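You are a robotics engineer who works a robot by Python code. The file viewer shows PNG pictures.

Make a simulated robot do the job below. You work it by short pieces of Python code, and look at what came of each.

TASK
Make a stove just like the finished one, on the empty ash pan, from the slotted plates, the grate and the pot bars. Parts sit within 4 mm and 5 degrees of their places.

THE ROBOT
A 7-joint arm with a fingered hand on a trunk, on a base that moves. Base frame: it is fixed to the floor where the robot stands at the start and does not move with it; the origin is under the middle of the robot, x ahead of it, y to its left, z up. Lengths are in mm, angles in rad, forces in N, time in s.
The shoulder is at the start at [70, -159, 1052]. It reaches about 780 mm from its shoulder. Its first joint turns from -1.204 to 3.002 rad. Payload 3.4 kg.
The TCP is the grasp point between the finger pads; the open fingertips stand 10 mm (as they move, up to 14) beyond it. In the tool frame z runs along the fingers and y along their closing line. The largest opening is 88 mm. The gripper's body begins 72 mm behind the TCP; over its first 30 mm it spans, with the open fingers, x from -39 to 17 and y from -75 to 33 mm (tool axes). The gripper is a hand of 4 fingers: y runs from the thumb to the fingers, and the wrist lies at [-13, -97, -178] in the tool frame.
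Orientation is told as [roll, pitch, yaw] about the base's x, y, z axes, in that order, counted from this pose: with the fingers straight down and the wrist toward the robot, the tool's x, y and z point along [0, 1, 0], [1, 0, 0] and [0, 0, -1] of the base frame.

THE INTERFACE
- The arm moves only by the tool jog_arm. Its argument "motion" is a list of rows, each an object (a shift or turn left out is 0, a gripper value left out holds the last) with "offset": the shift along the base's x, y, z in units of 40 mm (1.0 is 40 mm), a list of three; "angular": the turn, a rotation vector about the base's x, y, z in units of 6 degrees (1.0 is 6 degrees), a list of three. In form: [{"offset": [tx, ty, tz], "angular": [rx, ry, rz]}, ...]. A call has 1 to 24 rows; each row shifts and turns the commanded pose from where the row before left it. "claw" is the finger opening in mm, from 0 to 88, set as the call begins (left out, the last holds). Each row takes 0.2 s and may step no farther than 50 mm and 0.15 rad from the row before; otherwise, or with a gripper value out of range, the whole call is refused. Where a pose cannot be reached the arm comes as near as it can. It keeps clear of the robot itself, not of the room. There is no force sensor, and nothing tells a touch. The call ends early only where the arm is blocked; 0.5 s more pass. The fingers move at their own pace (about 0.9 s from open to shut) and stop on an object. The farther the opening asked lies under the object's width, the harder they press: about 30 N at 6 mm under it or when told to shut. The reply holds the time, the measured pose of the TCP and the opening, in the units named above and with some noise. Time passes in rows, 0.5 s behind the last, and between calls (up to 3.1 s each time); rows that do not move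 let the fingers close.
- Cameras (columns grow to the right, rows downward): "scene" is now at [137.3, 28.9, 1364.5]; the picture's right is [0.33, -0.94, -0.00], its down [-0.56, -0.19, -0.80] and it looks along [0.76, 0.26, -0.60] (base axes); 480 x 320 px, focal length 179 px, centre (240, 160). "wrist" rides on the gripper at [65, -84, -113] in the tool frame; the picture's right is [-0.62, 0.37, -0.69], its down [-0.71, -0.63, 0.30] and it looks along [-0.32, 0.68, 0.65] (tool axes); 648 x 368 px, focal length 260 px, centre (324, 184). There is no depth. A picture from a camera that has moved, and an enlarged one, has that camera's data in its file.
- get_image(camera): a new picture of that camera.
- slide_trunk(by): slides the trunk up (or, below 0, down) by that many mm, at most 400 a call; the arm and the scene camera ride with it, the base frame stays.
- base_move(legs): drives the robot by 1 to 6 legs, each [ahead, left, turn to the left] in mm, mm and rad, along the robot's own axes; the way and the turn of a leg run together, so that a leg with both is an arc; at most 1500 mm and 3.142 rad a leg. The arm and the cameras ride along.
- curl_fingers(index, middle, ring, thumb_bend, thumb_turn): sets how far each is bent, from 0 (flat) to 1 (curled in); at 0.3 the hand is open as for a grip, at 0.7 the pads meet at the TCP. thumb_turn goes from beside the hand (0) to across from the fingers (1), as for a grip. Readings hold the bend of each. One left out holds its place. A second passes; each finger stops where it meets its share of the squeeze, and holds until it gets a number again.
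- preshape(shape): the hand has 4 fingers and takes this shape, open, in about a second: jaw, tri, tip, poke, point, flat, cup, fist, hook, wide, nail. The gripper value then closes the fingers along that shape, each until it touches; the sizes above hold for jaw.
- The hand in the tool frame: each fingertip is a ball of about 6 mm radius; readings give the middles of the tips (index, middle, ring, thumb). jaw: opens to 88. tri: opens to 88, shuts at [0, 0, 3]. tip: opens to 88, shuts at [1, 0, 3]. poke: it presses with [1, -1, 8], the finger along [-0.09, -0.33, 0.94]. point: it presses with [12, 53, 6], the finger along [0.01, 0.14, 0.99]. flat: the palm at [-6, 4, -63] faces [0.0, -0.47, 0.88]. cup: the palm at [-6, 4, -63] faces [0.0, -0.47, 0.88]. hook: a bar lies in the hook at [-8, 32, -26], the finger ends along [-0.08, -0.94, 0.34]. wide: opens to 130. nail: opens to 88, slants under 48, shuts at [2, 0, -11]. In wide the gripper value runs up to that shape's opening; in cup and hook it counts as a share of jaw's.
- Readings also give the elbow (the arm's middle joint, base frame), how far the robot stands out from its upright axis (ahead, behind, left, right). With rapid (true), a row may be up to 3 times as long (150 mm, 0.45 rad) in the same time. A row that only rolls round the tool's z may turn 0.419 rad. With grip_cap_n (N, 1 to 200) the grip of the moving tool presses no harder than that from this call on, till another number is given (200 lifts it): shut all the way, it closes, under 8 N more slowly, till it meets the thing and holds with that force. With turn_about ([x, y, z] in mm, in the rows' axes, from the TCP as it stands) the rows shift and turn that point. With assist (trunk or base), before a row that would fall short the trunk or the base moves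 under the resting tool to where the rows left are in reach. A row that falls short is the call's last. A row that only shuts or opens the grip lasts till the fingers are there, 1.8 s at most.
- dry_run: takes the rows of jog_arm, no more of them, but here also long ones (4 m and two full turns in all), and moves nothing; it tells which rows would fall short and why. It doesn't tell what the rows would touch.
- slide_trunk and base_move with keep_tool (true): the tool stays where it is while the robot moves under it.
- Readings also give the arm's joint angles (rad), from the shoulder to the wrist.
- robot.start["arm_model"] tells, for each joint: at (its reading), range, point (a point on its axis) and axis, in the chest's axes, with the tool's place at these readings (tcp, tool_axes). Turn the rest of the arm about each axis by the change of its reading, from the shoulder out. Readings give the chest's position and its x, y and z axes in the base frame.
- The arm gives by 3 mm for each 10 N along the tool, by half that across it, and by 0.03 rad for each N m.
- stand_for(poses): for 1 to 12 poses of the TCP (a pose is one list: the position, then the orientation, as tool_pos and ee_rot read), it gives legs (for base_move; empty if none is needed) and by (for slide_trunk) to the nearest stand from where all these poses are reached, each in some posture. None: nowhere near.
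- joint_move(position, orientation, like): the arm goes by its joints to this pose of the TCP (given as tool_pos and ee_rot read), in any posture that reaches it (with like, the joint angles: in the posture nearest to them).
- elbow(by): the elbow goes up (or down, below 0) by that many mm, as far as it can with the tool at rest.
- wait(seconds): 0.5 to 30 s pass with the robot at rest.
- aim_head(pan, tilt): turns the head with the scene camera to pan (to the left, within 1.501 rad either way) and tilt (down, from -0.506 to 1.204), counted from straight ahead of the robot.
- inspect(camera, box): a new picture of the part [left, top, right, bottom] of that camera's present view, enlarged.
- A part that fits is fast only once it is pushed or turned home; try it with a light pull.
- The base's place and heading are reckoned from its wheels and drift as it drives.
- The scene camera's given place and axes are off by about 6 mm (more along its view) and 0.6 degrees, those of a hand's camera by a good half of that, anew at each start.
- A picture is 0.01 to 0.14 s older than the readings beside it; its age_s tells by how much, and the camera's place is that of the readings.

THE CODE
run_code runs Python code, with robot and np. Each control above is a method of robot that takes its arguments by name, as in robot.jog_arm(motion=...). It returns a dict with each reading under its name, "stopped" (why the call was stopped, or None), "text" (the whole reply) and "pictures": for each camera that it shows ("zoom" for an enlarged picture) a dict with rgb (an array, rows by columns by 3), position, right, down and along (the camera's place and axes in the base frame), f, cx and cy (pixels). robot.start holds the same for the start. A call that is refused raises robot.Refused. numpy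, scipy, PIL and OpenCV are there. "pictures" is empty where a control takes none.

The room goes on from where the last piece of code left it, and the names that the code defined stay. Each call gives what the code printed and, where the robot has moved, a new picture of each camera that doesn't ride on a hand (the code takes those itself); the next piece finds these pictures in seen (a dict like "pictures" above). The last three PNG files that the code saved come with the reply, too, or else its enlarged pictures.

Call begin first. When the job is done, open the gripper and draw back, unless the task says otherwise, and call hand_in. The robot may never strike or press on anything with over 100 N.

Request:
begin()

```text
The code runs in /workdir/runs/start0.
t: 0.0
tool_pos: [467.9, -288.2, 1018.8]
ee_rot: [-0.001, 0.0, -0.001]
finger_gap: 87.8
shape: jaw
bend: [0.3, 0.3, 0.3, 0.3, 0.97]
fingertips: [[5.0, 49.6, 2.0], [-9.2, 49.9, 3.0], [-22.7, 49.6, 0.1], [-1.0, -50.5, 1.0]]
joint angles: [2.84, -0.229, -0.661, 1.977, -2.033, 0.738, 1.894]
elbow: [173.3, -113.2, 1309.2]
trunk travel left (down, up): [-675.0, 165.0]
robot x, y, heading: [-2.8, 5.1, 0.001]
stands out: [532.0, 225.0, 222.0, 352.0]
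chest position: [0.1, -1.4, 1053.2]
chest axes: [[1.0, 0.0, -0.0003], [0.0, 1.0, 0.0009], [0.0003, -0.0009, 1.0]]
head pan, tilt: [0.335, 0.637]
at 0 s; pictures: scene
```

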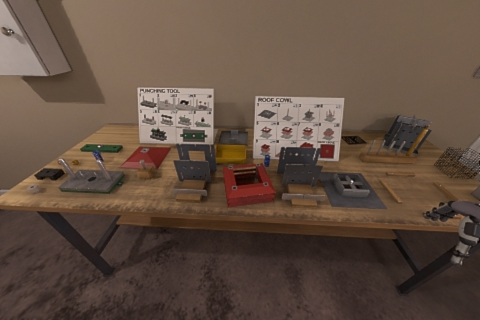

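```python
print(robot.start.keys())
print(robot.start['arm_model'])
from PIL import Image
def sv(p,name):
    Image.fromarray(np.asarray(p['rgb']).astype(np.uint8)).save(name)
r=robot.inspect(camera='scene',box=[160,110,280,210]); p=r['pictures']['zoom']; print(p['rgb'].shape,{k:v for k,v in p.items() if k!='rgb'}); sv(p,'a.png')
r=robot.inspect(camera='scene',box=[260,110,400,215]); sv(r['pictures']['zoom'],'b.png')
r=robot.inspect(camera='scene',box=[340,100,480,215]); sv(r['pictures']['zoom'],'c.png')
print(r['text'])
```

```text
dict_keys(['stopped', 'text', 't', 'tool_pos', 'ee_rot', 'finger_gap', 'shape', 'bend', 'fingertips', 'joint angles', 'elbow', 'trunk travel left (down, up)', 'robot x, y, heading', 'stands out', 'chest position', 'chest axes', 'head pan, tilt', 'pictures', 'arm_model'])
{'at': [2.8393, -0.22794, -0.66131, 1.97693, -2.03296, 0.73897, 1.89333], 'range': [[-1.15192, 2.96706], [-0.40143, 2.56563], [-2.56563, 2.56563], [0.03491, 2.51327], [-2.86234, 2.86234], [-2.00713, 2.00713], [-3.00197, 3.00197]], 'point': [[69.6, -91.2, 0.4], [69.6, -157.8, 0.4], [93.9, -138.8, 78.5], [173.4, -111.4, 257.6], [247.5, -172.0, 237.8], [369.9, -299.1, 146.2], [403.0, -299.1, 102.3]], 'axis': [[0.0, -1.0, 0.0009], [0.9548, -0.0003, -0.2973], [0.2896, 0.2269, 0.9299], [0.5333, 0.7685, -0.3536], [0.6157, -0.6393, -0.4607], [0.757, 0.3176, 0.571], [0.6024, -0.0008, -0.7982]], 'slides': [False, False, False, False, False, False, False], 'tcp': [466.9, -286.7, -31.5], 'tool_axes': [[-0.0001, 1.0, -0.0011], [1.0, 0.0001, 0.0007], [0.0007, -0.0011, -1.0]]}
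(320, 480, 3) {'position': array([ 137.3,   28.9, 1364.5]), 'right': array([ 0.3285, -0.9445, -0.001 ]), 'down': array([-0.5624, -0.1947, -0.8036]), 'along': array([ 0.7589,  0.2645, -0.5951]), 'f': 571.7, 'cx': 304.0, 'cy': 160.0, 'age_s': 0.046}
2.78 times; it has an f, cx and cy of its own
at 0 s; pictures: a.png, b.png, c.png
```

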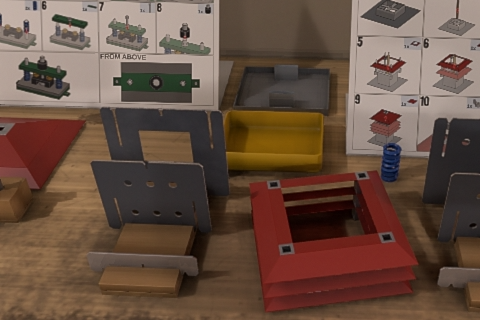

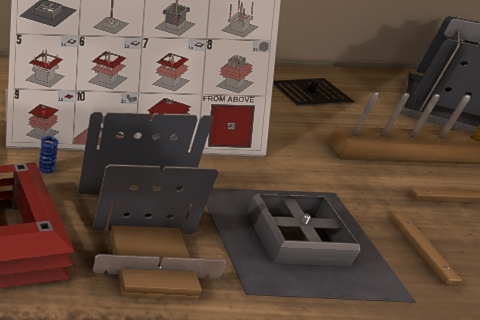

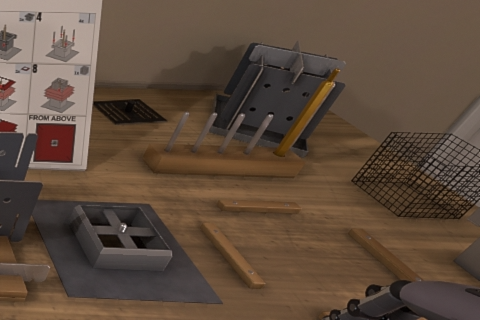

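```python
r=robot.inspect(camera='scene',box=[375,105,450,165]); sv(r['pictures']['zoom'],'a.png')
r=robot.inspect(camera='scene',box=[200,120,280,173]); sv(r['pictures']['zoom'],'b.png')
r=robot.get_image(camera='wrist'); sv(r['pictures']['wrist'],'c.png')
print(r['text'])
```

```text
taken
at 0 s; pictures: a.png, b.png, c.png
```

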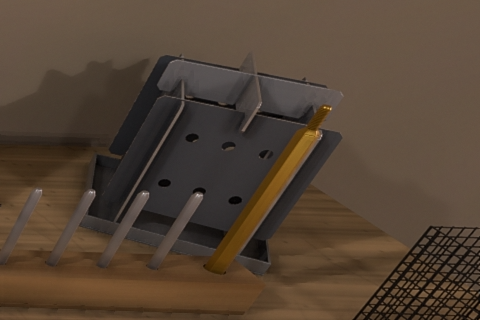

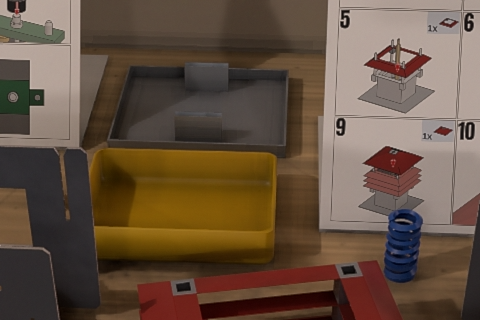

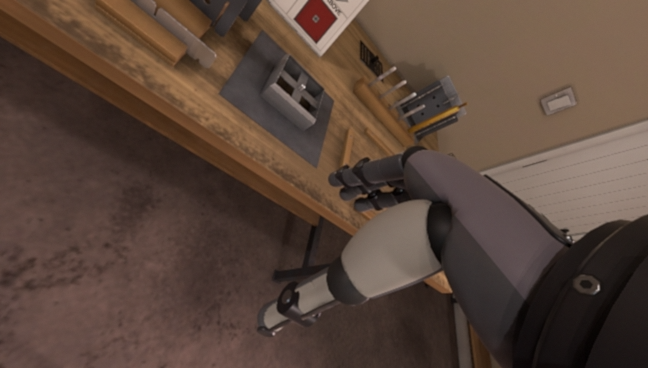

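```python
import cv2, pickle
from scipy.spatial.transform import Rotation as Rot
np.set_printoptions(precision=3,suppress=True)
def ray(p,u,v):
    d=np.array(p['along'])+np.array(p['right'])*(u-p['cx'])/p['f']+np.array(p['down'])*(v-p['cy'])/p['f']
    return np.array(p['position'],float),d/np.linalg.norm(d)
def onz(p,u,v,z):
    o,d=ray(p,u,v); return o+d*(z-o[2])/d[2]
def proj(p,X):
    d=np.asarray(X,float)-np.array(p['position'])
    z=d@np.array(p['along'])
    return np.stack([p['cx']+p['f']*(d@np.array(p['right']))/z,p['cy']+p['f']*(d@np.array(p['down']))/z],-1)
def tri(obs):
    A=np.zeros((3,3));b=np.zeros(3)
    for p,u,v in obs:
        o,d=ray(p,u,v);M=np.eye(3)-np.outer(d,d);A+=M;b+=M@o
    X=np.linalg.solve(A,b)
    return X,[np.round(proj(p,X)-[u,v],1) for p,u,v in obs]
S0=robot.start['pictures']['scene']; W0=r['pictures']['wrist']
print({k:v for k,v in W0.items() if k!='rgb'})
print(tri([(S0,351,185),(W0,303,87)]))
print(tri([(S0,386,208),(W0,317,165)]))
print(tri([(S0,332,206),(W0,220,92)]))
for z in (700,750,800,850):
    print(z,[onz(S0,u,v,z)[:2].round() for u,v in [(2,204),(400,224),(233,137),(405,152),(354,140),(192,195),(302,198),(110,124)]])
```

```text
{'position': array([ 383.4, -222.3, 1131.9]), 'right': array([ 0.368, -0.621,  0.692]), 'down': array([-0.631, -0.714, -0.304]), 'along': array([ 0.682, -0.325, -0.655]), 'f': 260.4, 'cx': 324.0, 'cy': 184.0, 'age_s': 0.031}
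(array([ 778.087, -224.646,  859.055]), [array([ 0.8, -1.4]), array([-3.3,  1.5])])
(array([ 718.332, -341.795,  827.286]), [array([ 0. , -0.2]), array([-0.3,  0.3])])
(array([ 670.356, -155.929,  819.244]), [array([ 0. , -0.2]), array([-0.3,  0.3])])
700 [array([ 291., 1267.]), array([ 778., -460.]), array([1243.,  470.]), array([1427., -682.]), array([1492., -387.]), array([632., 453.]), array([790., -62.]), array([1110., 1551.])]
750 [array([ 279., 1173.]), array([ 729., -424.]), array([1160.,  437.]), array([1330., -628.]), array([1390., -355.]), array([595., 421.]), array([741., -55.]), array([1037., 1437.])]
800 [array([ 268., 1080.]), array([ 681., -387.]), array([1077.,  404.]), array([1233., -575.]), array([1288., -324.]), array([558., 389.]), array([692., -48.]), array([ 964., 1322.])]
850 [array([256., 987.]), array([ 633., -350.]), array([994., 371.]), array([1136., -521.]), array([1186., -293.]), array([521., 357.]), array([643., -41.]), array([ 891., 1208.])]
at 0 s; pictures: none, as the robot has not moved
```

```python
def head(pan,tilt):
    r=robot.aim_head(pan=pan,tilt=tilt)
    return r
def up(p,name,s=2):
    im=Image.fromarray(np.asarray(p['rgb']).astype(np.uint8)); im.resize((im.width*s,im.height*s),Image.LANCZOS).save(name)
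r=head(-0.8,0.6); print(r['pictures'].keys()); S1=robot.get_image(camera='scene')['pictures']['scene']; up(S1,'a.png')
r=head(0.2,1.2); S2=robot.get_image(camera='scene')['pictures']['scene']; up(S2,'b.png')
r=head(1.3,0.7); S3=robot.get_image(camera='scene')['pictures']['scene']; up(S3,'c.png')
print(r['text'])
```

```text
dict_keys([])
t: 5.2
tool_pos: [467.9, -288.1, 1019.1]
ee_rot: [0.001, 0.0, -0.001]
finger_gap: 87.8
shape: jaw
bend: [0.3, 0.3, 0.3, 0.3, 0.97]
fingertips: [[5.0, 49.6, 2.0], [-9.2, 49.9, 3.0], [-22.7, 49.6, 0.1], [-1.0, -50.5, 1.0]]
joint angles: [2.84, -0.229, -0.661, 1.976, -2.033, 0.742, 1.895]
elbow: [173.3, -113.2, 1309.2]
trunk travel left (down, up): [-675.0, 165.0]
robot x, y, heading: [-2.8, 5.1, 0.001]
stands out: [532.0, 225.0, 221.0, 352.0]
chest position: [-0.0, -1.4, 1053.2]
chest axes: [[1.0, 0.0, -0.0003], [0.0, 1.0, 0.0009], [0.0003, -0.0009, 1.0]]
head pan, tilt: [1.3, 0.698]
at 5 s; pictures: scene, a.png, b.png, c.png
```

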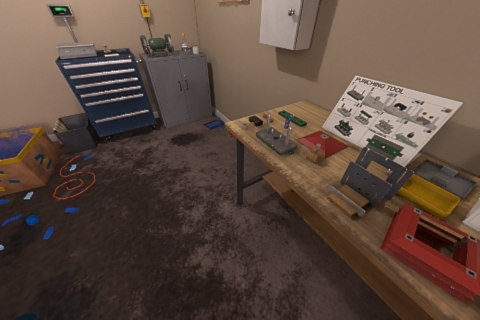

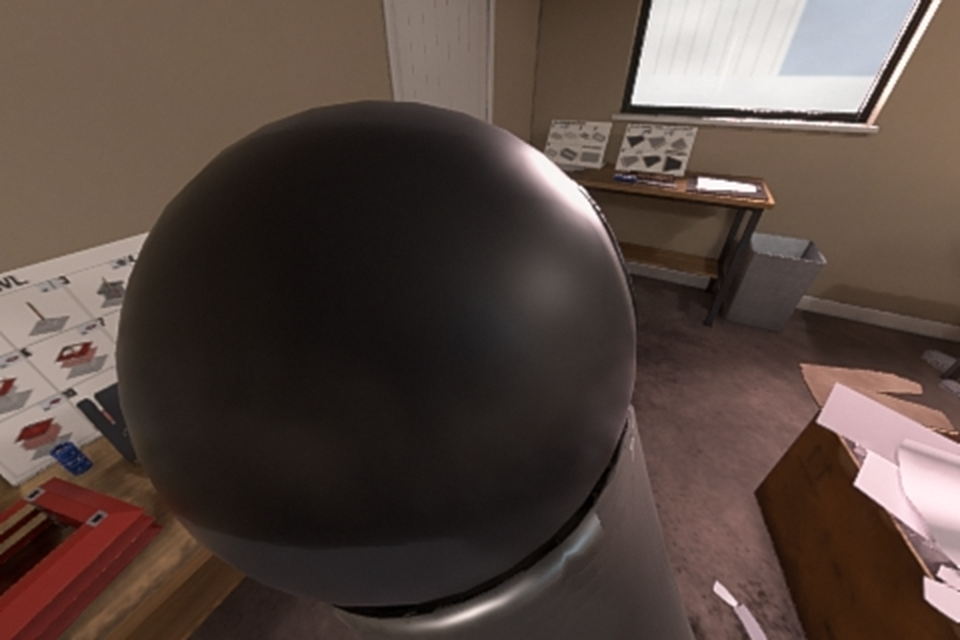

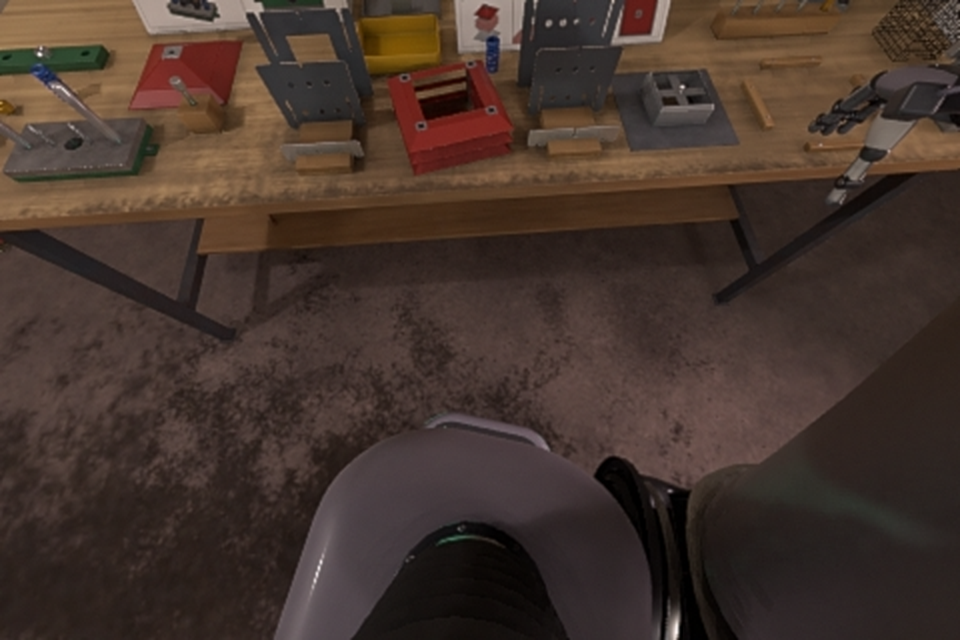

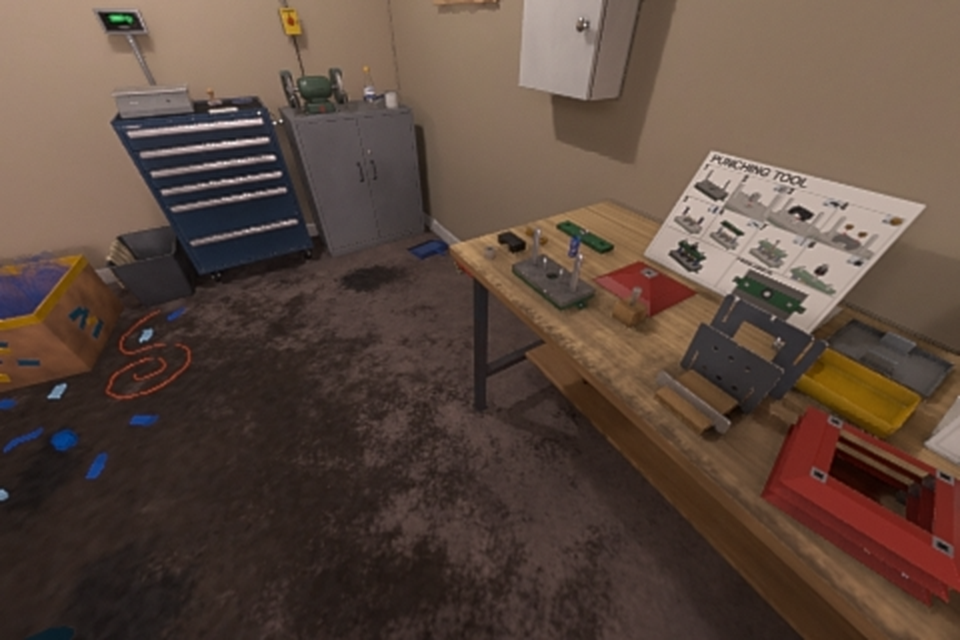

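```python
a=onz(S2,0,111,820);b=onz(S2,480,81,820);print(a,b,np.arctan2(b[0]-a[0],a[1]-b[1]))
a=onz(S0,2,204,820);b=onz(S0,400,224,820);print(a,b,np.arctan2(b[0]-a[0],a[1]-b[1]))
print('feet',onz(S2,115,168.5,0),onz(S2,359,150,0))
for z in (150,200,250,300): print(z,onz(S2,100,126.5,z),onz(S2,367,109,z))
print('shelf',tri([(S2,100,126.5),(S0,122,224)]),tri([(S2,100,126),(S3,263,176)]))
head(-0.8,0.6)
r=robot.inspect(camera='scene',box=[265,50,365,100]); sv(r['pictures']['zoom'],'a.png')
head(0.28,0.7)
r=robot.inspect(camera='scene',box=[150,120,230,200]); sv(r['pictures']['zoom'],'b.png')
r=robot.inspect(camera='scene',box=[255,120,335,200]); sv(r['pictures']['zoom'],'c.png')
```

```text
[313.438 878.688 820.   ] [ 772.522 -744.297  820.   ] 0.2756625141238798
[ 263.112 1043.078  820.   ] [ 661.966 -372.109  820.   ] 0.2747124353260714
feet [ 350.586 1054.563    0.   ] [ 887.682 -815.413    0.   ]
150 [ 613.25  1197.975  150.   ] [1177.288 -797.741  150.   ]
200 [ 591.658 1147.267  200.   ] [1131.618 -763.249  200.   ]
250 [ 570.067 1096.559  250.   ] [1085.947 -728.757  250.   ]
300 [ 548.476 1045.852  300.   ] [1040.277 -694.265  300.   ]
shelf (array([444.637, 784.899, 553.586]), [array([ 1.3, -0.8]), array([-1.5,  0.7])]) (array([ 578.23 , 1119.658,  226.679]), [array([-0. ,  0.7]), array([ 0.5, -0.3])])
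at 9 s; pictures: scene, a.png, b.png, c.png
```

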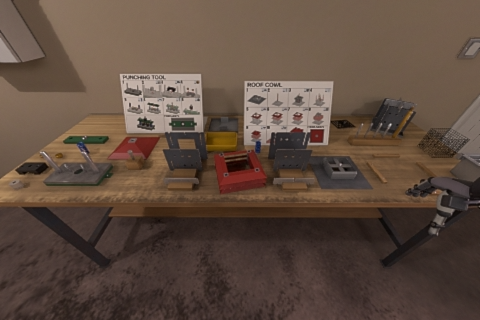

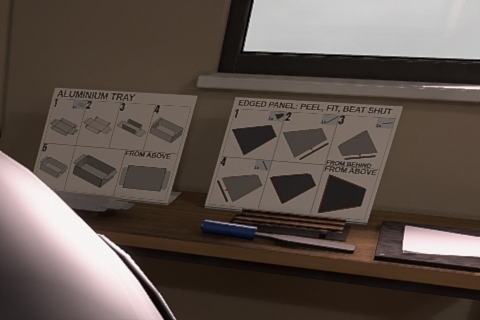

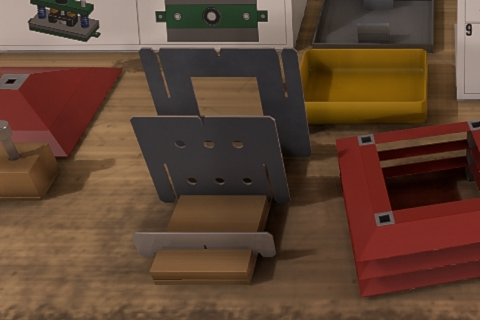

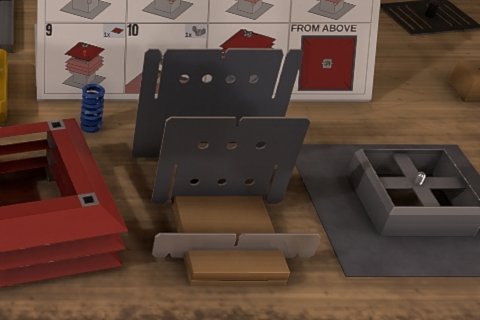

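```python
lib='''
import numpy as np
from scipy.spatial.transform import Rotation as Rot
from scipy.optimize import least_squares
TH=0.275
RT=Rot.from_euler('z',TH).as_matrix()
def T2B(p): return np.asarray(p,float)@RT.T
def B2T(p): return np.asarray(p,float)@RT
R0=np.array([[0,1,0],[1,0,0],[0,0,-1]],float).T
def e2R(e): return Rot.from_euler('xyz',e).as_matrix()@R0
def R2e(R): return Rot.from_matrix(R@R0.T).as_euler('xyz')
'''
exec(lib)
AM=robot.start['arm_model']
q0=np.array(AM['at']);PT=np.array(AM['point']);AX=np.array(AM['axis']);AX/=np.linalg.norm(AX,axis=1)[:,None];RG=np.array(AM['range'])
def rod(a,t):
    K=np.array([[0,-a[2],a[1]],[a[2],0,-a[0]],[-a[1],a[0],0]]);return np.eye(3)+np.sin(t)*K+(1-np.cos(t))*K@K
def fk(q):
    R=np.eye(3);t=np.zeros(3);pts=[]
    for i in range(7):
        pts.append(R@PT[i]+t)
        Ri=rod(AX[i],q[i]-q0[i]); t=R@(PT[i]-Ri@PT[i])+t; R=R@Ri
    return R@np.array(AM['tcp'])+t,R@np.array(AM['tool_axes']).T,np.array(pts)
p,R,pts=fk(np.zeros(7));print(p,R,pts)
print(np.linalg.norm(pts[3]-pts[1]),np.linalg.norm(pts[5]-pts[3]),np.linalg.norm(pts[6]-pts[5]),np.linalg.norm(p-pts[5]))
print(R.T@(pts[5]-p),R.T@(pts[6]-p))
S4=seen['scene']
for n,(u,v) in dict(pan=(222,125),stove=(392,133),grate=(343,124),lrack=(182,187),rrack=(291,187),bL=(203,134),bR=(243,143),bR2=(328,146),back=(200,114)).items(): print(n,B2T(onz(S4,u,v,820)))
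```

```text
[  40.343 -145.873 -771.819] [[ 0.     0.799 -0.601]
 [ 1.    -0.001 -0.001]
 [-0.001 -0.601 -0.799]] [[  69.6    -91.2      0.4  ]
 [  69.582 -157.8      0.517]
 [  69.642 -157.922  -83.454]
 [  41.122 -157.955 -279.245]
 [  69.718 -158.086 -372.72 ]
 [  69.794 -158.247 -571.533]
 [  69.868 -158.285 -626.513]]
281.20648863871213 293.69085852355244 54.980178246346185 202.8171064768666
[ -12.551  -96.936 -177.709] [ -12.541  -63.808 -133.831]
pan [1105.218  100.032  820.   ]
stove [1016.371 -873.431  820.   ]
grate [1119.767 -640.674  820.   ]
lrack [608.819 218.155 820.   ]
rrack [ 610.489 -213.842  820.   ]
bL [1002.371  198.97   820.   ]
bR [914.343 -26.172 820.   ]
bR2 [ 888.822 -463.311  820.   ]
back [1254.004  260.177  820.   ]
at 9 s; pictures: none, as the robot has not moved
```

```python
print('box',B2T(onz(S1,378,246,0)),B2T(onz(S1,405,320,0)), 'cardboard',B2T(onz(S1,400,183,0)),'bin',B2T(onz(S1,375,165,0)),'paper',B2T(onz(S1,360,292,0)))
def ik(pc,Rc,seed,w=0.0):
    def f(q):
        p,R,_=fk(q)
        return np.r_[p-pc,200*Rot.from_matrix(R@Rc.T).as_rotvec(),w*(q-seed)]
    s=least_squares(f,np.clip(seed,RG[:,0]+.02,RG[:,1]-.02),bounds=(RG[:,0]+.01,RG[:,1]-.01))
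    return s.x,np.linalg.norm(s.fun[:6])
rng=np.random.default_rng(0)
def iks(pc,Rc,n=20):
    out=[]
    for i in range(n):
        q,e=ik(pc,Rc,rng.uniform(RG[:,0],RG[:,1]),0.01)
        if e<1: out.append((np.min(np.minimum(q-RG[:,0],RG[:,1]-q)),q,fk(q)[2][3]))
    return sorted(out,key=lambda x:x[2][2])
for m,q,e in iks(np.array([468,-288,-34.]),R0,25): print(round(m,2),q,e.round())
```

```text
box [ -496.078 -1310.687     0.   ] [-598.052 -852.567    0.   ] cardboard [ -777.795 -2312.121     0.   ] bin [ -552.098 -2586.198     0.   ] paper [-367.364 -886.523    0.   ]
0.01 [ 1.134  1.319  2.556  1.974  1.335  1.581 -2.61 ] [ 156. -425.  -13.]
0.06 [ 1.172  1.333  2.508  1.974 -1.795 -1.566  0.535] [ 154. -426.  -10.]
0.26 [ 1.341  1.373  2.31   1.974  1.383  1.515 -2.595] [ 147. -428.    2.]
0.26 [ 1.342  1.373  2.309  1.974  1.383  1.515 -2.595] [ 147. -428.    2.]
0.54 [ 1.756  1.415  1.85   1.974 -1.704 -1.436  0.559] [ 137. -430.   22.]
0.01 [-1.142  1.721 -1.556  1.975 -1.679 -1.4    0.563] [ 133. -430.   30.]
0.54 [ 2.082  1.42   1.496  1.974 -1.671 -1.388  0.565] [ 132. -430.   33.]
0.54 [ 2.293  1.414  1.268  1.974 -1.649 -1.357  0.567] [ 128. -430.   41.]
0.43 [ 2.471  1.401  1.073  1.974  1.513  1.327 -2.572] [ 125. -429.   49.]
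0.08 [-0.306  1.802 -2.486  1.975 -1.566 -1.236  0.572] [ 116. -426.   71.]
0.01 [ 2.957  1.292  0.504  1.974 -1.527 -1.182  0.571] [ 111. -423.   85.]
0.01 [ 2.663 -0.391 -0.858  1.974 -1.8    0.948  1.785] [209. -71. 229.]
0.01 [ 2.663 -0.391 -0.858  1.974 -1.8    0.948  1.785] [209. -71. 229.]
0.01 [ 2.663 -0.391 -0.858  1.974 -1.8    0.948  1.785] [209. -71. 229.]
0.13 [ 2.838 -0.214 -0.654  1.974 -2.038  0.727  1.892] [ 174. -115.  258.]
at 9 s; pictures: none, as the robot has not moved
```

```python
def show(r):
    print('stop:',r['stopped'],'t',r['t'],'T',B2T(r['tool_pos']).round(1),'rot',r['ee_rot'],'gap',r['finger_gap'],'q',r['joint angles'],'elb',B2T(r['elbow']).round(),'base',B2T(list(r['robot x, y, heading'][:2])+[0])[:2].round(1),r['robot x, y, heading'][2],'chestz',r['chest position'][2])
r=robot.slide_trunk(by=160); show(r)
try:
    r=robot.joint_move(position=[430,-300,1180],orientation=[0,0,0],like=[1.756,1.415,1.85,1.974,-1.704,-1.436,0.559]); show(r); print(r['text'])
except robot.Refused as e: print('ref',e)
```

```text
stop: None t 11.7 T [ 372.1 -403.6 1177.3] rot [0.004, -0.001, 0.001] gap 87.8 q [2.838, -0.229, -0.661, 1.974, -2.035, 0.742, 1.897] elb [ 137. -153. 1471.] base [-1.3  5.7] 0.001 chestz 1209.6
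stop: None t 16.9 T [ 333.4 -404.1 1180.1] rot [0.002, -0.002, 0.003] gap 87.7 q [2.129, 1.539, 1.527, 2.084, -1.637, -1.454, 0.546] elb [ -20. -448. 1229.] base [-1.3  5.7] 0.001 chestz 1209.0
t: 16.9
tool_pos: [430.6, -298.4, 1180.1]
ee_rot: [0.002, -0.002, 0.003]
finger_gap: 87.7
shape: jaw
bend: [0.3, 0.3, 0.3, 0.3, 0.97]
fingertips: [[5.0, 49.6, 2.0], [-9.2, 49.9, 3.0], [-22.7, 49.6, 0.1], [-1.0, -50.5, 1.0]]
joint angles: [2.129, 1.539, 1.527, 2.084, -1.637, -1.454, 0.546]
elbow: [102.1, -436.4, 1229.3]
trunk travel left (down, up): [-835.0, 5.0]
robot x, y, heading: [-2.8, 5.1, 0.001]
stands out: [494.0, 225.0, 222.0, 502.0]
chest position: [-0.6, -2.3, 1209.0]
chest axes: [[1.0, 0.0, -0.0001], [0.0, 1.0, 0.0016], [0.0001, -0.0016, 1.0]]
head pan, tilt: [0.279, 0.702]
at 17 s; pictures: scene
```

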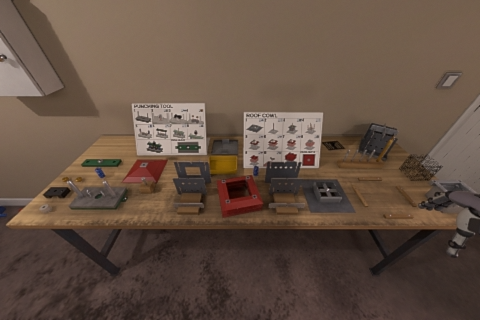

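```python
def basepose(r): 
    x,y,h=r['robot x, y, heading']; return B2T([x,y,0])[:2],h
r=robot.base_move(legs=[[0,0,0.274],[270,-700,0]]); show(r); print(r['stands out'])
head(-0.1,0.75)
def scene(): return robot.get_image(camera='scene')['pictures']['scene']
def wrist(): return robot.get_image(camera='wrist')['pictures']['wrist']
def zoomat(cam,PT_,half,name=None,full=None):
    p=full or robot.get_image(camera=cam)['pictures'][cam]
    H,W=p['rgb'].shape[:2]
    u,v=proj(p,T2B(PT_)); d=(T2B(PT_)-p['position'])@p['along']
    hh=max(half*p['f']/d,H/12); hw=hh*W/H
    hh=min(hh,H/2);hw=min(hw,W/2)
    u=np.clip(u,hw,W-hw);v=np.clip(v,hh,H-hh)
    z=robot.inspect(camera=cam,box=[float(u-hw),float(v-hh),float(u+hw),float(v+hh)])['pictures']['zoom']
    if name: up(z,name,2)
    return z
F1=zoomat('scene',[1016,-873,890],120,'a.png')
G1=zoomat('scene',[1120,-640,830],60,'b.png')
```

```text
stop: None t 22.0 T [  671.1 -1011.4  1180.2] rot [0.001, -0.003, 0.256] gap 87.7 q [2.129, 1.539, 1.527, 2.084, -1.637, -1.454, 0.546] elb [  342. -1143.  1230.] base [ 242.3 -700.5] 0.25 chestz 1209.0
[494.0, 255.0, 255.0, 502.0]
at 23 s; pictures: scene, a.png, b.png
```

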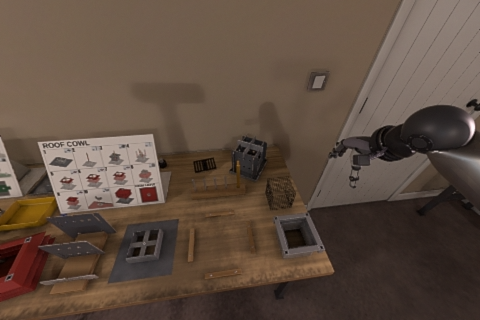

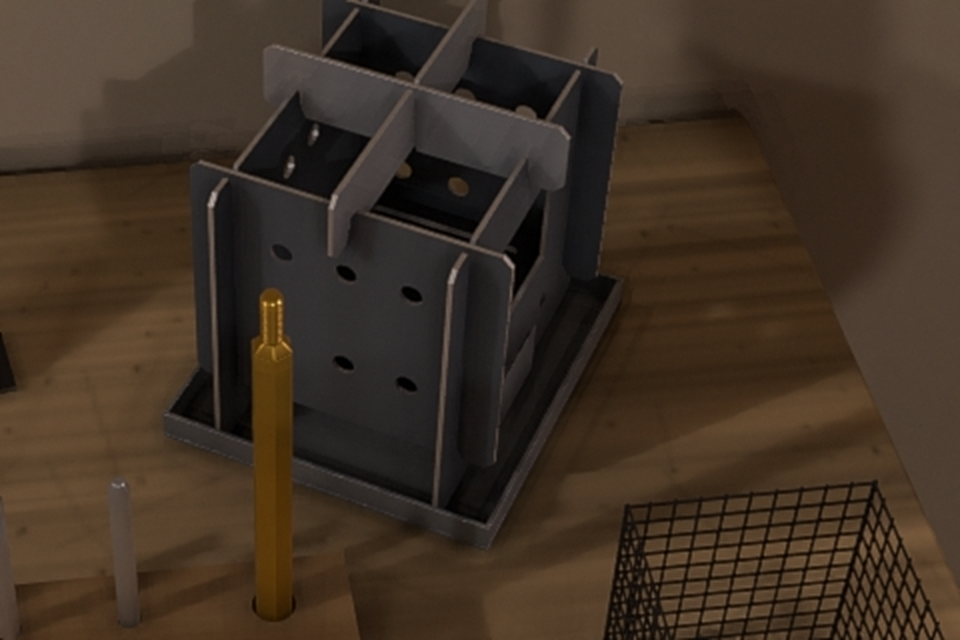

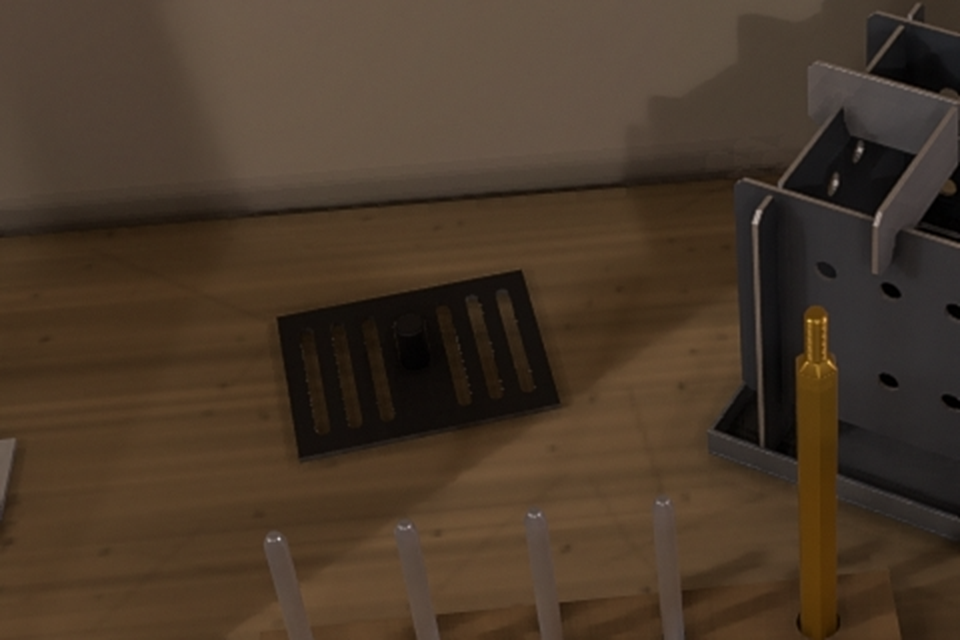

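```python
last=r
def state():
    global last
    last=robot.get_image(camera='wrist'); return last
r=state(); print(r.keys())
W1=r['pictures']['wrist']; up(W1,'a.png',2)
F2=zoomat('wrist',[1016,-873,890],120,'b.png')
```

```text
dict_keys(['stopped', 'text', 'taken', 'pictures'])
at 23 s; pictures: a.png, b.png
```

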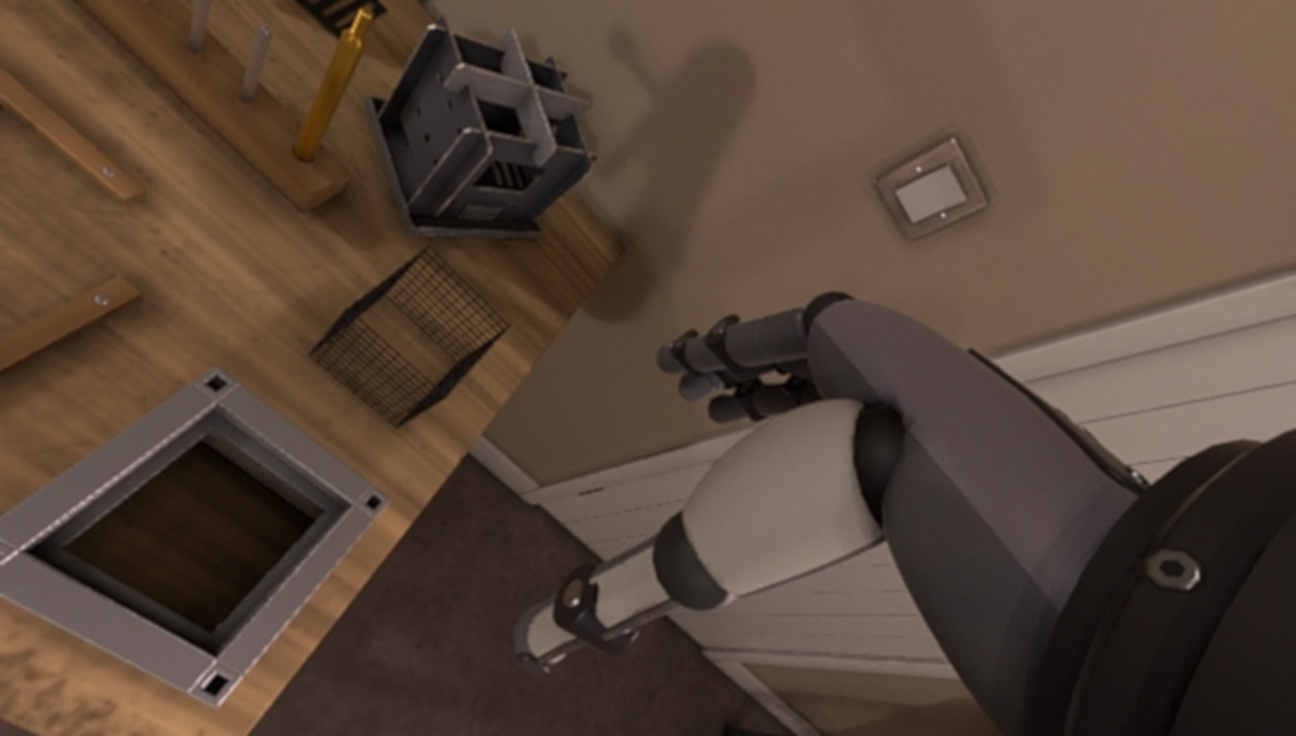

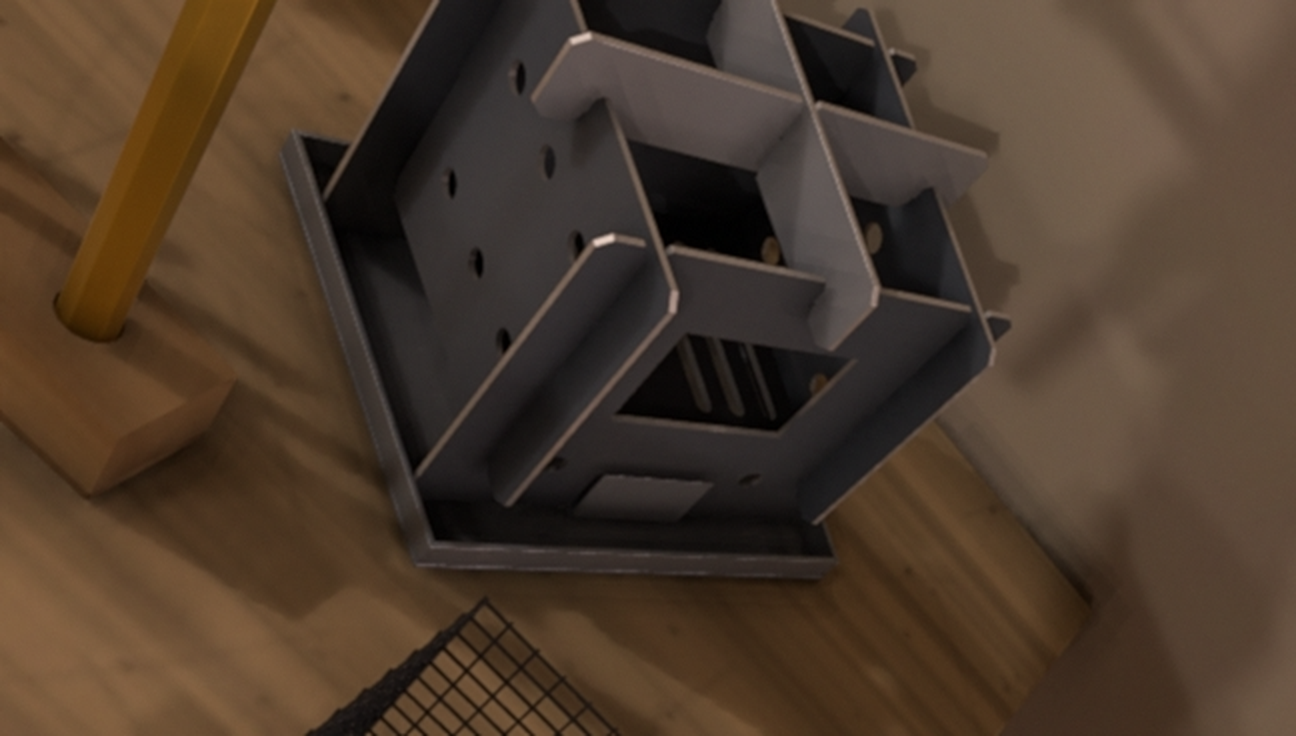

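```python
def RTt(roll=0,pitch=0,yaw=0):
    # tool orientation in base frame, from angles (deg) in table frame
    return RT@Rot.from_euler('xyz',[roll,pitch,yaw],degrees=True).as_matrix()@R0
def meas(r): return np.array(r['tool_pos'],float),e2R(r['ee_rot'])
def rest(s=0.5):
    global last
    last=robot.wait(seconds=s); return last
def rows_to(p0,Ra,p1,Rb,step=30,astep=0.1):
    dp=p1-p0; rv=Rot.from_matrix(Rb@Ra.T).as_rotvec()
    n=int(max(1,np.ceil(np.linalg.norm(dp)/step),np.ceil(np.linalg.norm(rv)/astep)))
    return [dict(offset=[float(x) for x in dp/n/40],angular=[float(x) for x in np.degrees(rv)/n/6]) for i in range(n)]
def jog(rows,**kw):
    global last
    for i in range(0,len(rows),24):
        last=robot.jog_arm(motion=rows[i:i+24],**kw)
        if last['stopped']: print('STOPPED',last['stopped']); break
    return last
def goto(PT_,R=None,step=30,astep=0.1,fix=1,quiet=False,**kw):
    p0,Ra=meas(last); p1=T2B(PT_); R=Ra if R is None else R
    r=jog(rows_to(p0,Ra,p1,R,step,astep),**kw)
    for k in range(fix):
        if r['stopped']: break
        p0,Ra=meas(r)
        if np.linalg.norm(p1-p0)<0.8 and Rot.from_matrix(R@Ra.T).magnitude()<0.006: break
        r=jog(rows_to(p0,Ra,p1,R,step,astep))
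    if not quiet: show(r)
    return r
def dry(PT_,R):
    p0,Ra=meas(last); d=robot.dry_run(motion=rows_to(p0,Ra,T2B(PT_),R,60,0.2)[:24]); return d['text']
def virt(p,PT_,half,size=(960,720),upv=None):
    # re-render picture p as a level camera looking at the table point PT_
    o=np.array(p['position'],float); a=T2B(PT_)-o; d=np.linalg.norm(a); a/=d
    upv=np.array([0,0,1.]) if upv is None else T2B(upv)
    rt=np.cross(a,upv); rt/=np.linalg.norm(rt); dn=np.cross(a,rt)
    f=size[1]/2*d/half
    K2=np.array([[f,0,size[0]/2],[0,f,size[1]/2],[0,0,1]]);K1=np.array([[p['f'],0,p['cx']-PO],[0,p['f'],p['cy']-PO],[0,0,1]])
    Hm=K1@np.array([p['right'],p['down'],p['along']])@np.array([rt,dn,a]).T@np.linalg.inv(K2)
    im=cv2.warpPerspective(np.asarray(p['rgb']).astype(np.uint8),Hm,size,flags=cv2.INTER_CUBIC|cv2.WARP_INVERSE_MAP)
    return dict(rgb=im,position=o,right=rt,down=dn,along=a,f=f,cx=size[0]/2,cy=size[1]/2)
PO=0.5
def gam(p,g=0.7): return (255*(np.asarray(p['rgb'])/255.)**g).astype(np.uint8)
def svg(p,name,g=0.7): Image.fromarray(gam(p,g)).save(name)
def look(cam,PT_,half,name=None,g=0.7,upv=None,size=(960,720),k=None):
    k=k or (1.15 if cam=='scene' else 1.3)
    z=zoomat(cam,PT_,half*k); v=virt(z,PT_,half,size,upv); v['src']=z
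    if name: svg(v,name,g)
    return v
rest()
print(dry([860,-980,1150],RTt(0,0,0)))
print(dry([880,-960,1130],RTt(0,15,0)))
```

```text
every row is in reach
fingertips at the last pose, as now bent (base frame): [[1140.0, -692.0, 1148.0], [1145.0, -705.0, 1147.0], [1149.0, -719.0, 1150.0], [1046.0, -724.0, 1149.0]]
every row is in reach
fingertips at the last pose, as now bent (base frame): [[1152.0, -668.0, 1116.0], [1156.0, -681.0, 1114.0], [1161.0, -695.0, 1117.0], [1061.0, -699.0, 1142.0]]
at 24 s; pictures: scene
```

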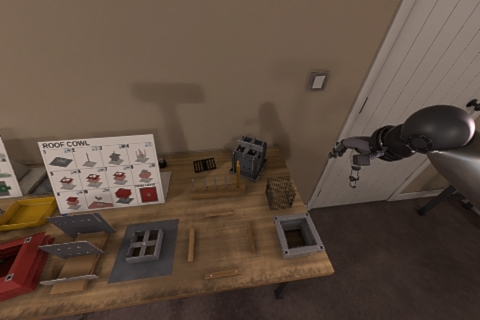

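```python
def T3(*obs):
    X,e=tri(obs); return B2T(X).round(1),e
print('cross',T3((F1,412/2,88/2),(F2,812/2,103/2)))
print('pan corner front right top',T3((F1,490/2,528/2),(F2,430/2,542/2)))
print('pan corner front right bottom',T3((F1,488/2,547/2),(F2,417/2,565/2)))
print('pan corner left top',T3((F1,164/2,413/2),(F2,294/2,131/2)))
print('pan corner back right top',T3((F1,623/2,279/2),(F2,835/2,561/2)))
print('side plate top right',T3((F1,503/2,254/2),(F2,673/2,292/2)))
print('door plate top',T3((F1,462/2,255/2),(F2,612/2,239/2)))
print('door plate bottom',T3((F1,435/2,505/2),(F2,419/2,474/2)))
```

```text
cross (array([1072.9, -850.2,  968.1]), [array([-0.4,  2.6]), array([ 3.1, -1.6])])
pan corner front right top (array([ 951.6, -868.7,  829.7]), [array([0.4, 2. ]), array([ 1.8, -1.9])])
pan corner front right bottom (array([ 954.2, -869.5,  813.6]), [array([0.6, 2.5]), array([ 2.2, -2.5])])
pan corner left top (array([1041.7, -739.5,  820.4]), [array([0.3, 3.1]), array([ 3.2, -2.7])])
pan corner back right top (array([1092.5, -958.8,  828.9]), [array([0. , 3.3]), array([ 3.1, -2.3])])
side plate top right (array([ 980.7, -871.3,  954.6]), [array([-0.1,  4.2]), array([ 4.7, -3.3])])
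door plate top (array([ 971.2, -853.3,  961.7]), [array([0.1, 7.2]), array([ 7.9, -6.1])])
door plate bottom (array([ 972.2, -849.2,  824. ]), [array([0.3, 1.6]), array([ 1.5, -1.5])])
at 24 s; pictures: none, as the robot has not moved
```

```python
last=robot.base_move(legs=[[80,0,0.02]]); show(last)
goto([900,-1000,1130],RTt(0,0,0))
M1=look('wrist',[1072,-850,890],130,'a.png',0.55)
goto([990,-930,1150],RTt(0,5,0))
M2=look('wrist',[1072,-850,890],130,'b.png',0.55)
up(wrist(),'c.png',1)
```

```text
stop: None t 25.2 T [  760.1 -1004.4  1180.1] rot [0.002, -0.003, 0.279] gap 87.7 q [2.129, 1.539, 1.527, 2.084, -1.637, -1.454, 0.545] elb [  430. -1139.  1229.] base [ 328.1 -704.6] 0.273 chestz 1209.5
stop: None t 28.2 T [ 898.4 -999.2 1129.3] rot [-0.004, 0.004, 0.271] gap 87.7 q [1.976, 1.15, 1.36, 1.592, -1.691, -1.15, 0.48] elb [  532. -1105.  1262.] base [ 328.2 -704.6] 0.273 chestz 1210.3
stop: None t 30.1 T [ 992.8 -930.3 1149.7] rot [0.0, 0.087, 0.271] gap 87.7 q [1.888, 0.646, 1.408, 0.984, -1.566, -1.21, 0.358] elb [  627. -1011.  1284.] base [ 328.2 -704.6] 0.273 chestz 1211.6
at 30 s; pictures: scene, a.png, b.png, c.png
```

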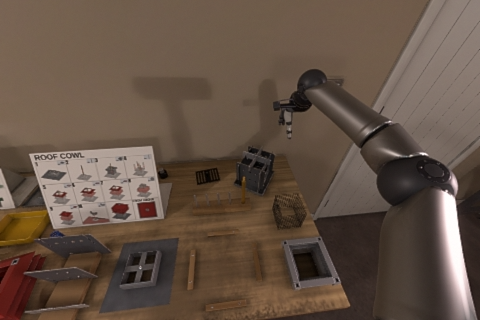

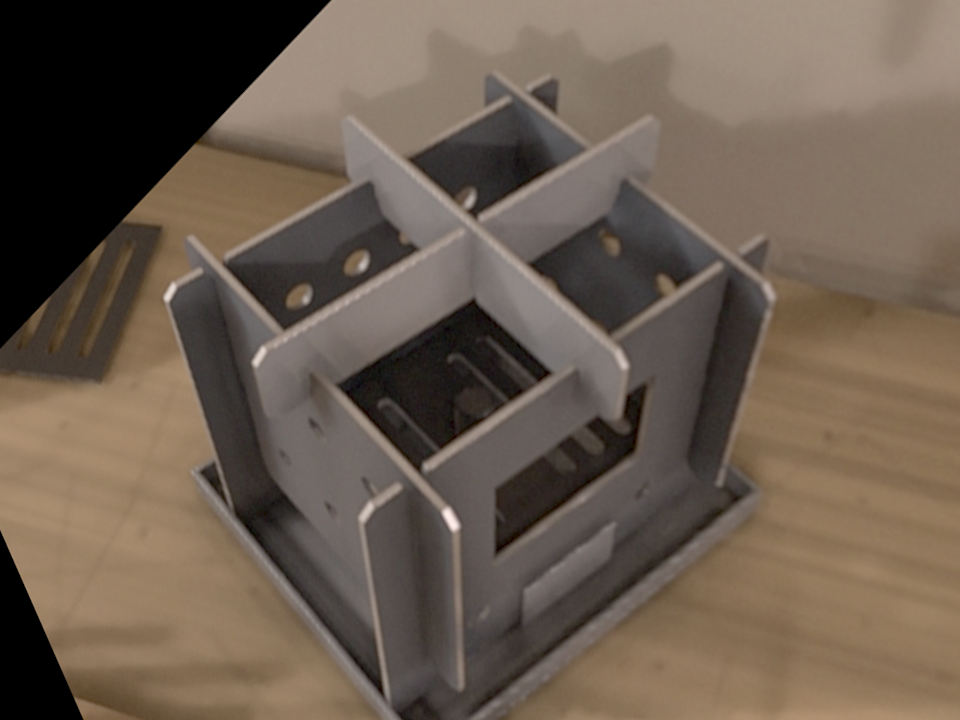

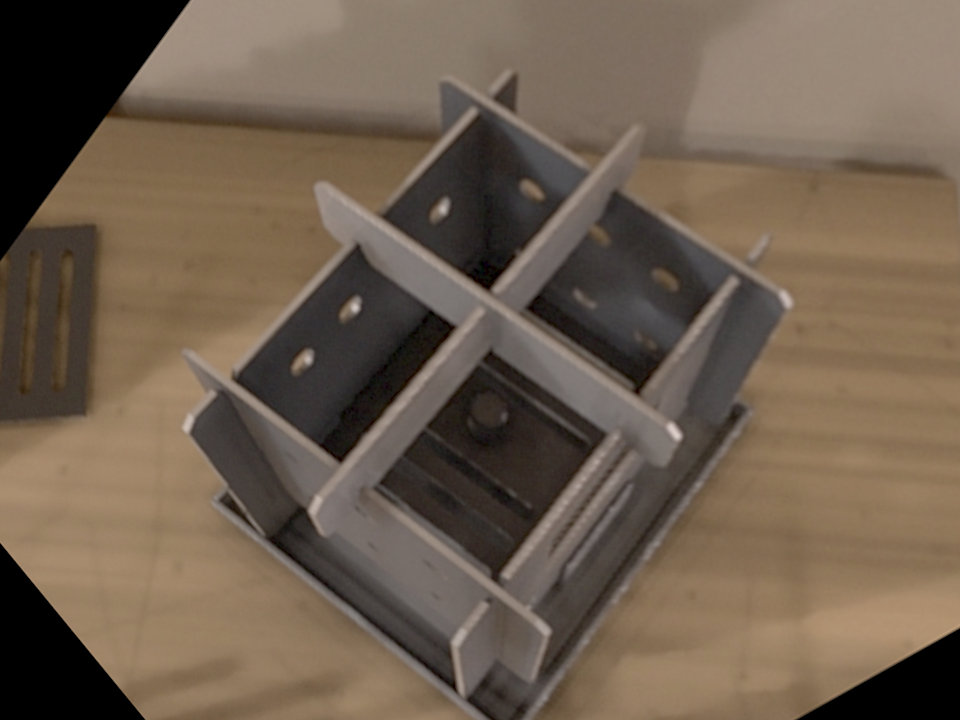

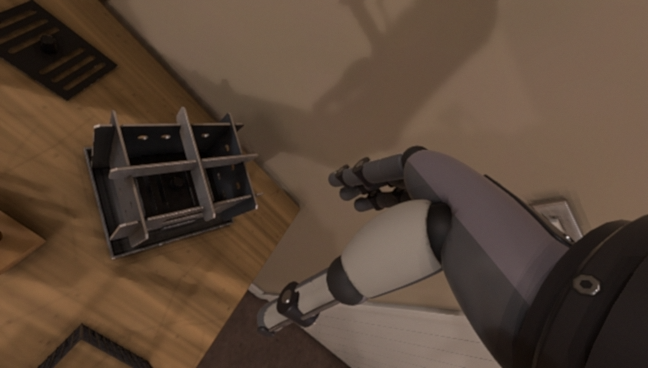

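```python
pts=dict(
 cross=((471,224),(491,304)),
 topbar_door=((614,345),(670,426)),
 topbar_back=((350,118),(323,184)),
 lowbar_near=((270,346),(320,497)),
 lowbar_far=((650,117),(637,126)),
 knob=((472,402),(488,408)),
 cNL=((220,263),(228,381)),
 cFL=((516,95),(483,106)),
 cFR=((728,260),(740,275)),
 cNR=((418,476),(497,590)),
 panL=((192,470),(213,501)),
 panR=((762,490),(750,408)),
 clipa=((523,591),(563,574)),
 clipb=((614,522),(632,484)),
 slotend=((455,356),(400,400)),
)
MP={}
for k,(a,b) in pts.items():
    MP[k],e=T3((M1,*a),(M2,*b)); print(k,MP[k],e)
c=(MP['cNL']+MP['cFL']+MP['cFR']+MP['cNR'])/4
ex=(MP['cNR']+MP['cFR']-MP['cNL']-MP['cFL']);ex[2]=0;ex/=np.linalg.norm(ex);ey=np.cross([0,0,1],ex)
print(c,ex)
for k in MP: d=MP[k]-c; print(k,round(d@ex,1),round(d@ey,1),MP[k][2])
M3=look('wrist',[1072,-850,860],60,'a.png',0.4)
goto([930,-1080,1100],RTt(0,0,15))
M4=look('wrist',[1072,-850,880],100,'b.png',0.5)
```

```text
cross [1050.2 -854.7  984.1] [array([ 1.3, -0.5]), array([-1.3,  0.7])]
topbar_door [1018.6 -905.   985.3] [array([ 1.1, -0.4]), array([-1. ,  0.6])]
topbar_back [1087.3 -801.8  978.6] [array([ 0.7, -0.2]), array([-0.7,  0.4])]
lowbar_near [ 992.4 -815.7  981.4] [array([-1.4,  0.3]), array([ 1.3, -0.7])]
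lowbar_far [1114.2 -893.1  981.2] [array([ 0.9, -0.4]), array([-0.9,  0.6])]
knob [1053.  -853.9  891.4] [array([ 2. , -0.6]), array([-1.8,  1. ])]
cNL [1028.  -781.5  965.5] [array([-0.4,  0.1]), array([ 0.4, -0.2])]
cFL [1126.3 -845.6  967.9] [array([ 1.1, -0.4]), array([-1.1,  0.6])]
cFR [1074.7 -927.4  967.1] [array([-0.5,  0.2]), array([ 0.5, -0.3])]
cNR [ 975.7 -863.6  964.6] [array([-0.6,  0.2]), array([ 0.6, -0.3])]
panL [1023.4 -749.8  840.9] [array([ 1.7, -0.4]), array([-1.6,  0.8])]
panR [1083.1 -959.3  837.5] [array([-2. ,  0.7]), array([ 1.8, -0.9])]
clipa [1004.4 -886.9  857.6] [array([-1.2,  0.4]), array([ 1. , -0.5])]
clipb [1040.4 -910.3  857.9] [array([-0.6,  0.2]), array([ 0.5, -0.3])]
slotend [1051.1 -835.8  910.9] [array([-33.6,   3.1]), array([ 32.5, -10. ])]
[1051.175 -854.525  966.275] [-0.535 -0.845  0.   ]
cross 0.7 -0.7 984.1
topbar_door 60.1 -0.5 985.3
topbar_back -63.9 2.3 978.6
lowbar_near -1.3 -70.4 981.4
lowbar_far -1.2 73.9 981.2
knob -1.5 1.2 891.4
cNL -49.3 -58.7 965.5
cFL -47.8 58.7 967.9
cFR 49.0 58.9 967.1
cNR 48.1 -58.9 964.6
panL -73.6 -79.5 840.9
panR 71.4 83.1 837.5
clipa 52.4 -22.2 857.6
clipb 52.9 20.8 857.9
slotend -15.8 -10.1 910.9
stop: None t 32.5 T [  929.6 -1081.4  1100.6] rot [-0.001, 0.0, 0.537] gap 87.7 q [1.785, 1.1, 1.485, 1.141, -1.377, -1.077, -0.251] elb [  548. -1098.  1239.] base [ 328.2 -704.6] 0.273 chestz 1209.0
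at 32 s; pictures: scene, a.png, b.png
```

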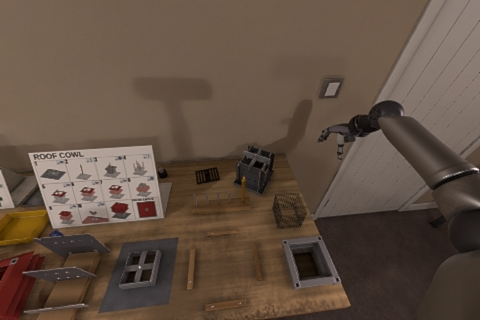

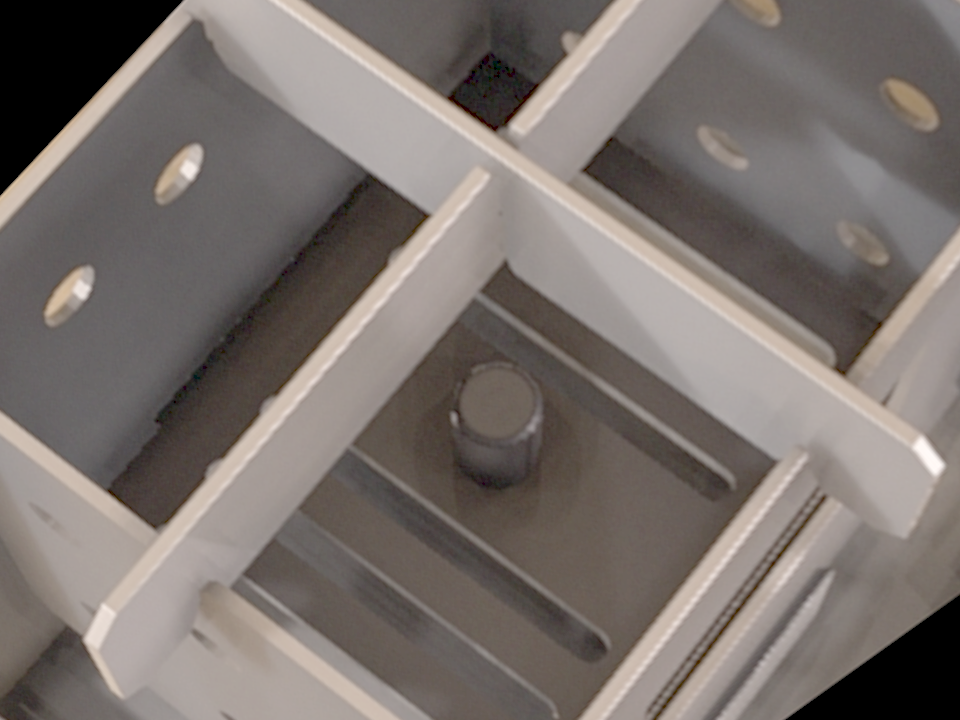

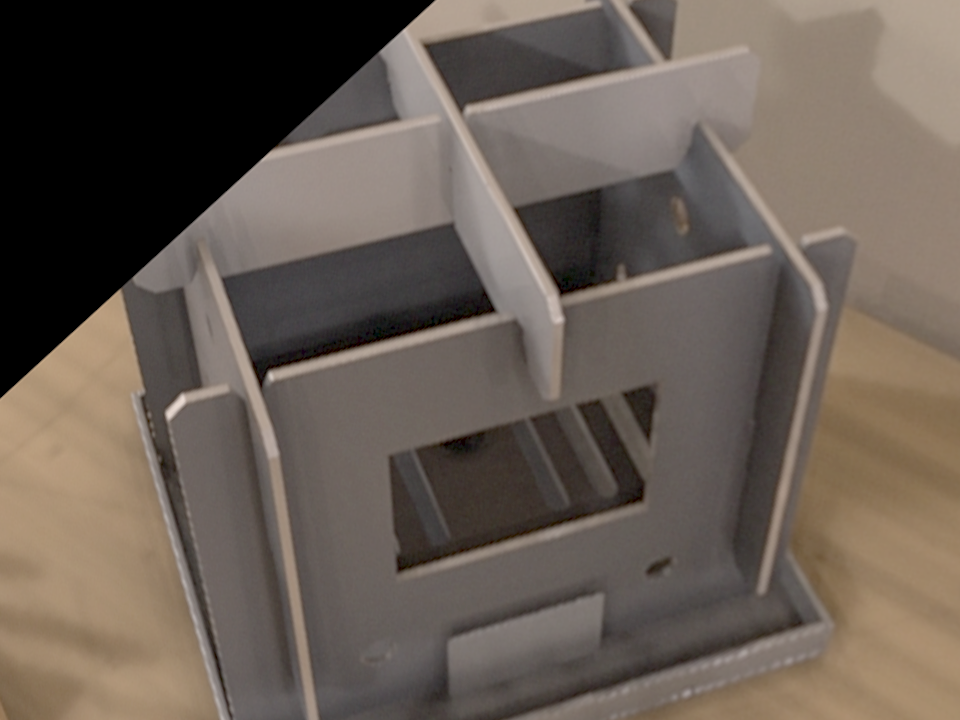

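```python
goto([760,-1000,1180],RTt(0,0,0))
G2=look('scene',[1110,-640,830],70,'a.png',0.5)
last=robot.base_move(legs=[[0,830,0]]); show(last)
head(0,0.75)
P1=look('scene',[1105,100,830],110,'b.png',0.6)
```

```text
stop: None t 35.2 T [ 760.1 -998.8 1179.9] rot [-0.005, -0.002, 0.272] gap 87.7 q [2.136, 1.527, 1.52, 2.091, -1.646, -1.463, 0.567] elb [  433. -1139.  1231.] base [ 328.2 -704.6] 0.273 chestz 1208.4
stop: None t 39.6 T [ 760.  -207.6 1179.5] rot [-0.002, -0.002, 0.278] gap 87.7 q [2.135, 1.527, 1.52, 2.091, -1.646, -1.461, 0.565] elb [ 434. -351. 1231.] base [327.1  86.4] 0.281 chestz 1207.6
at 41 s; pictures: scene, a.png, b.png
```

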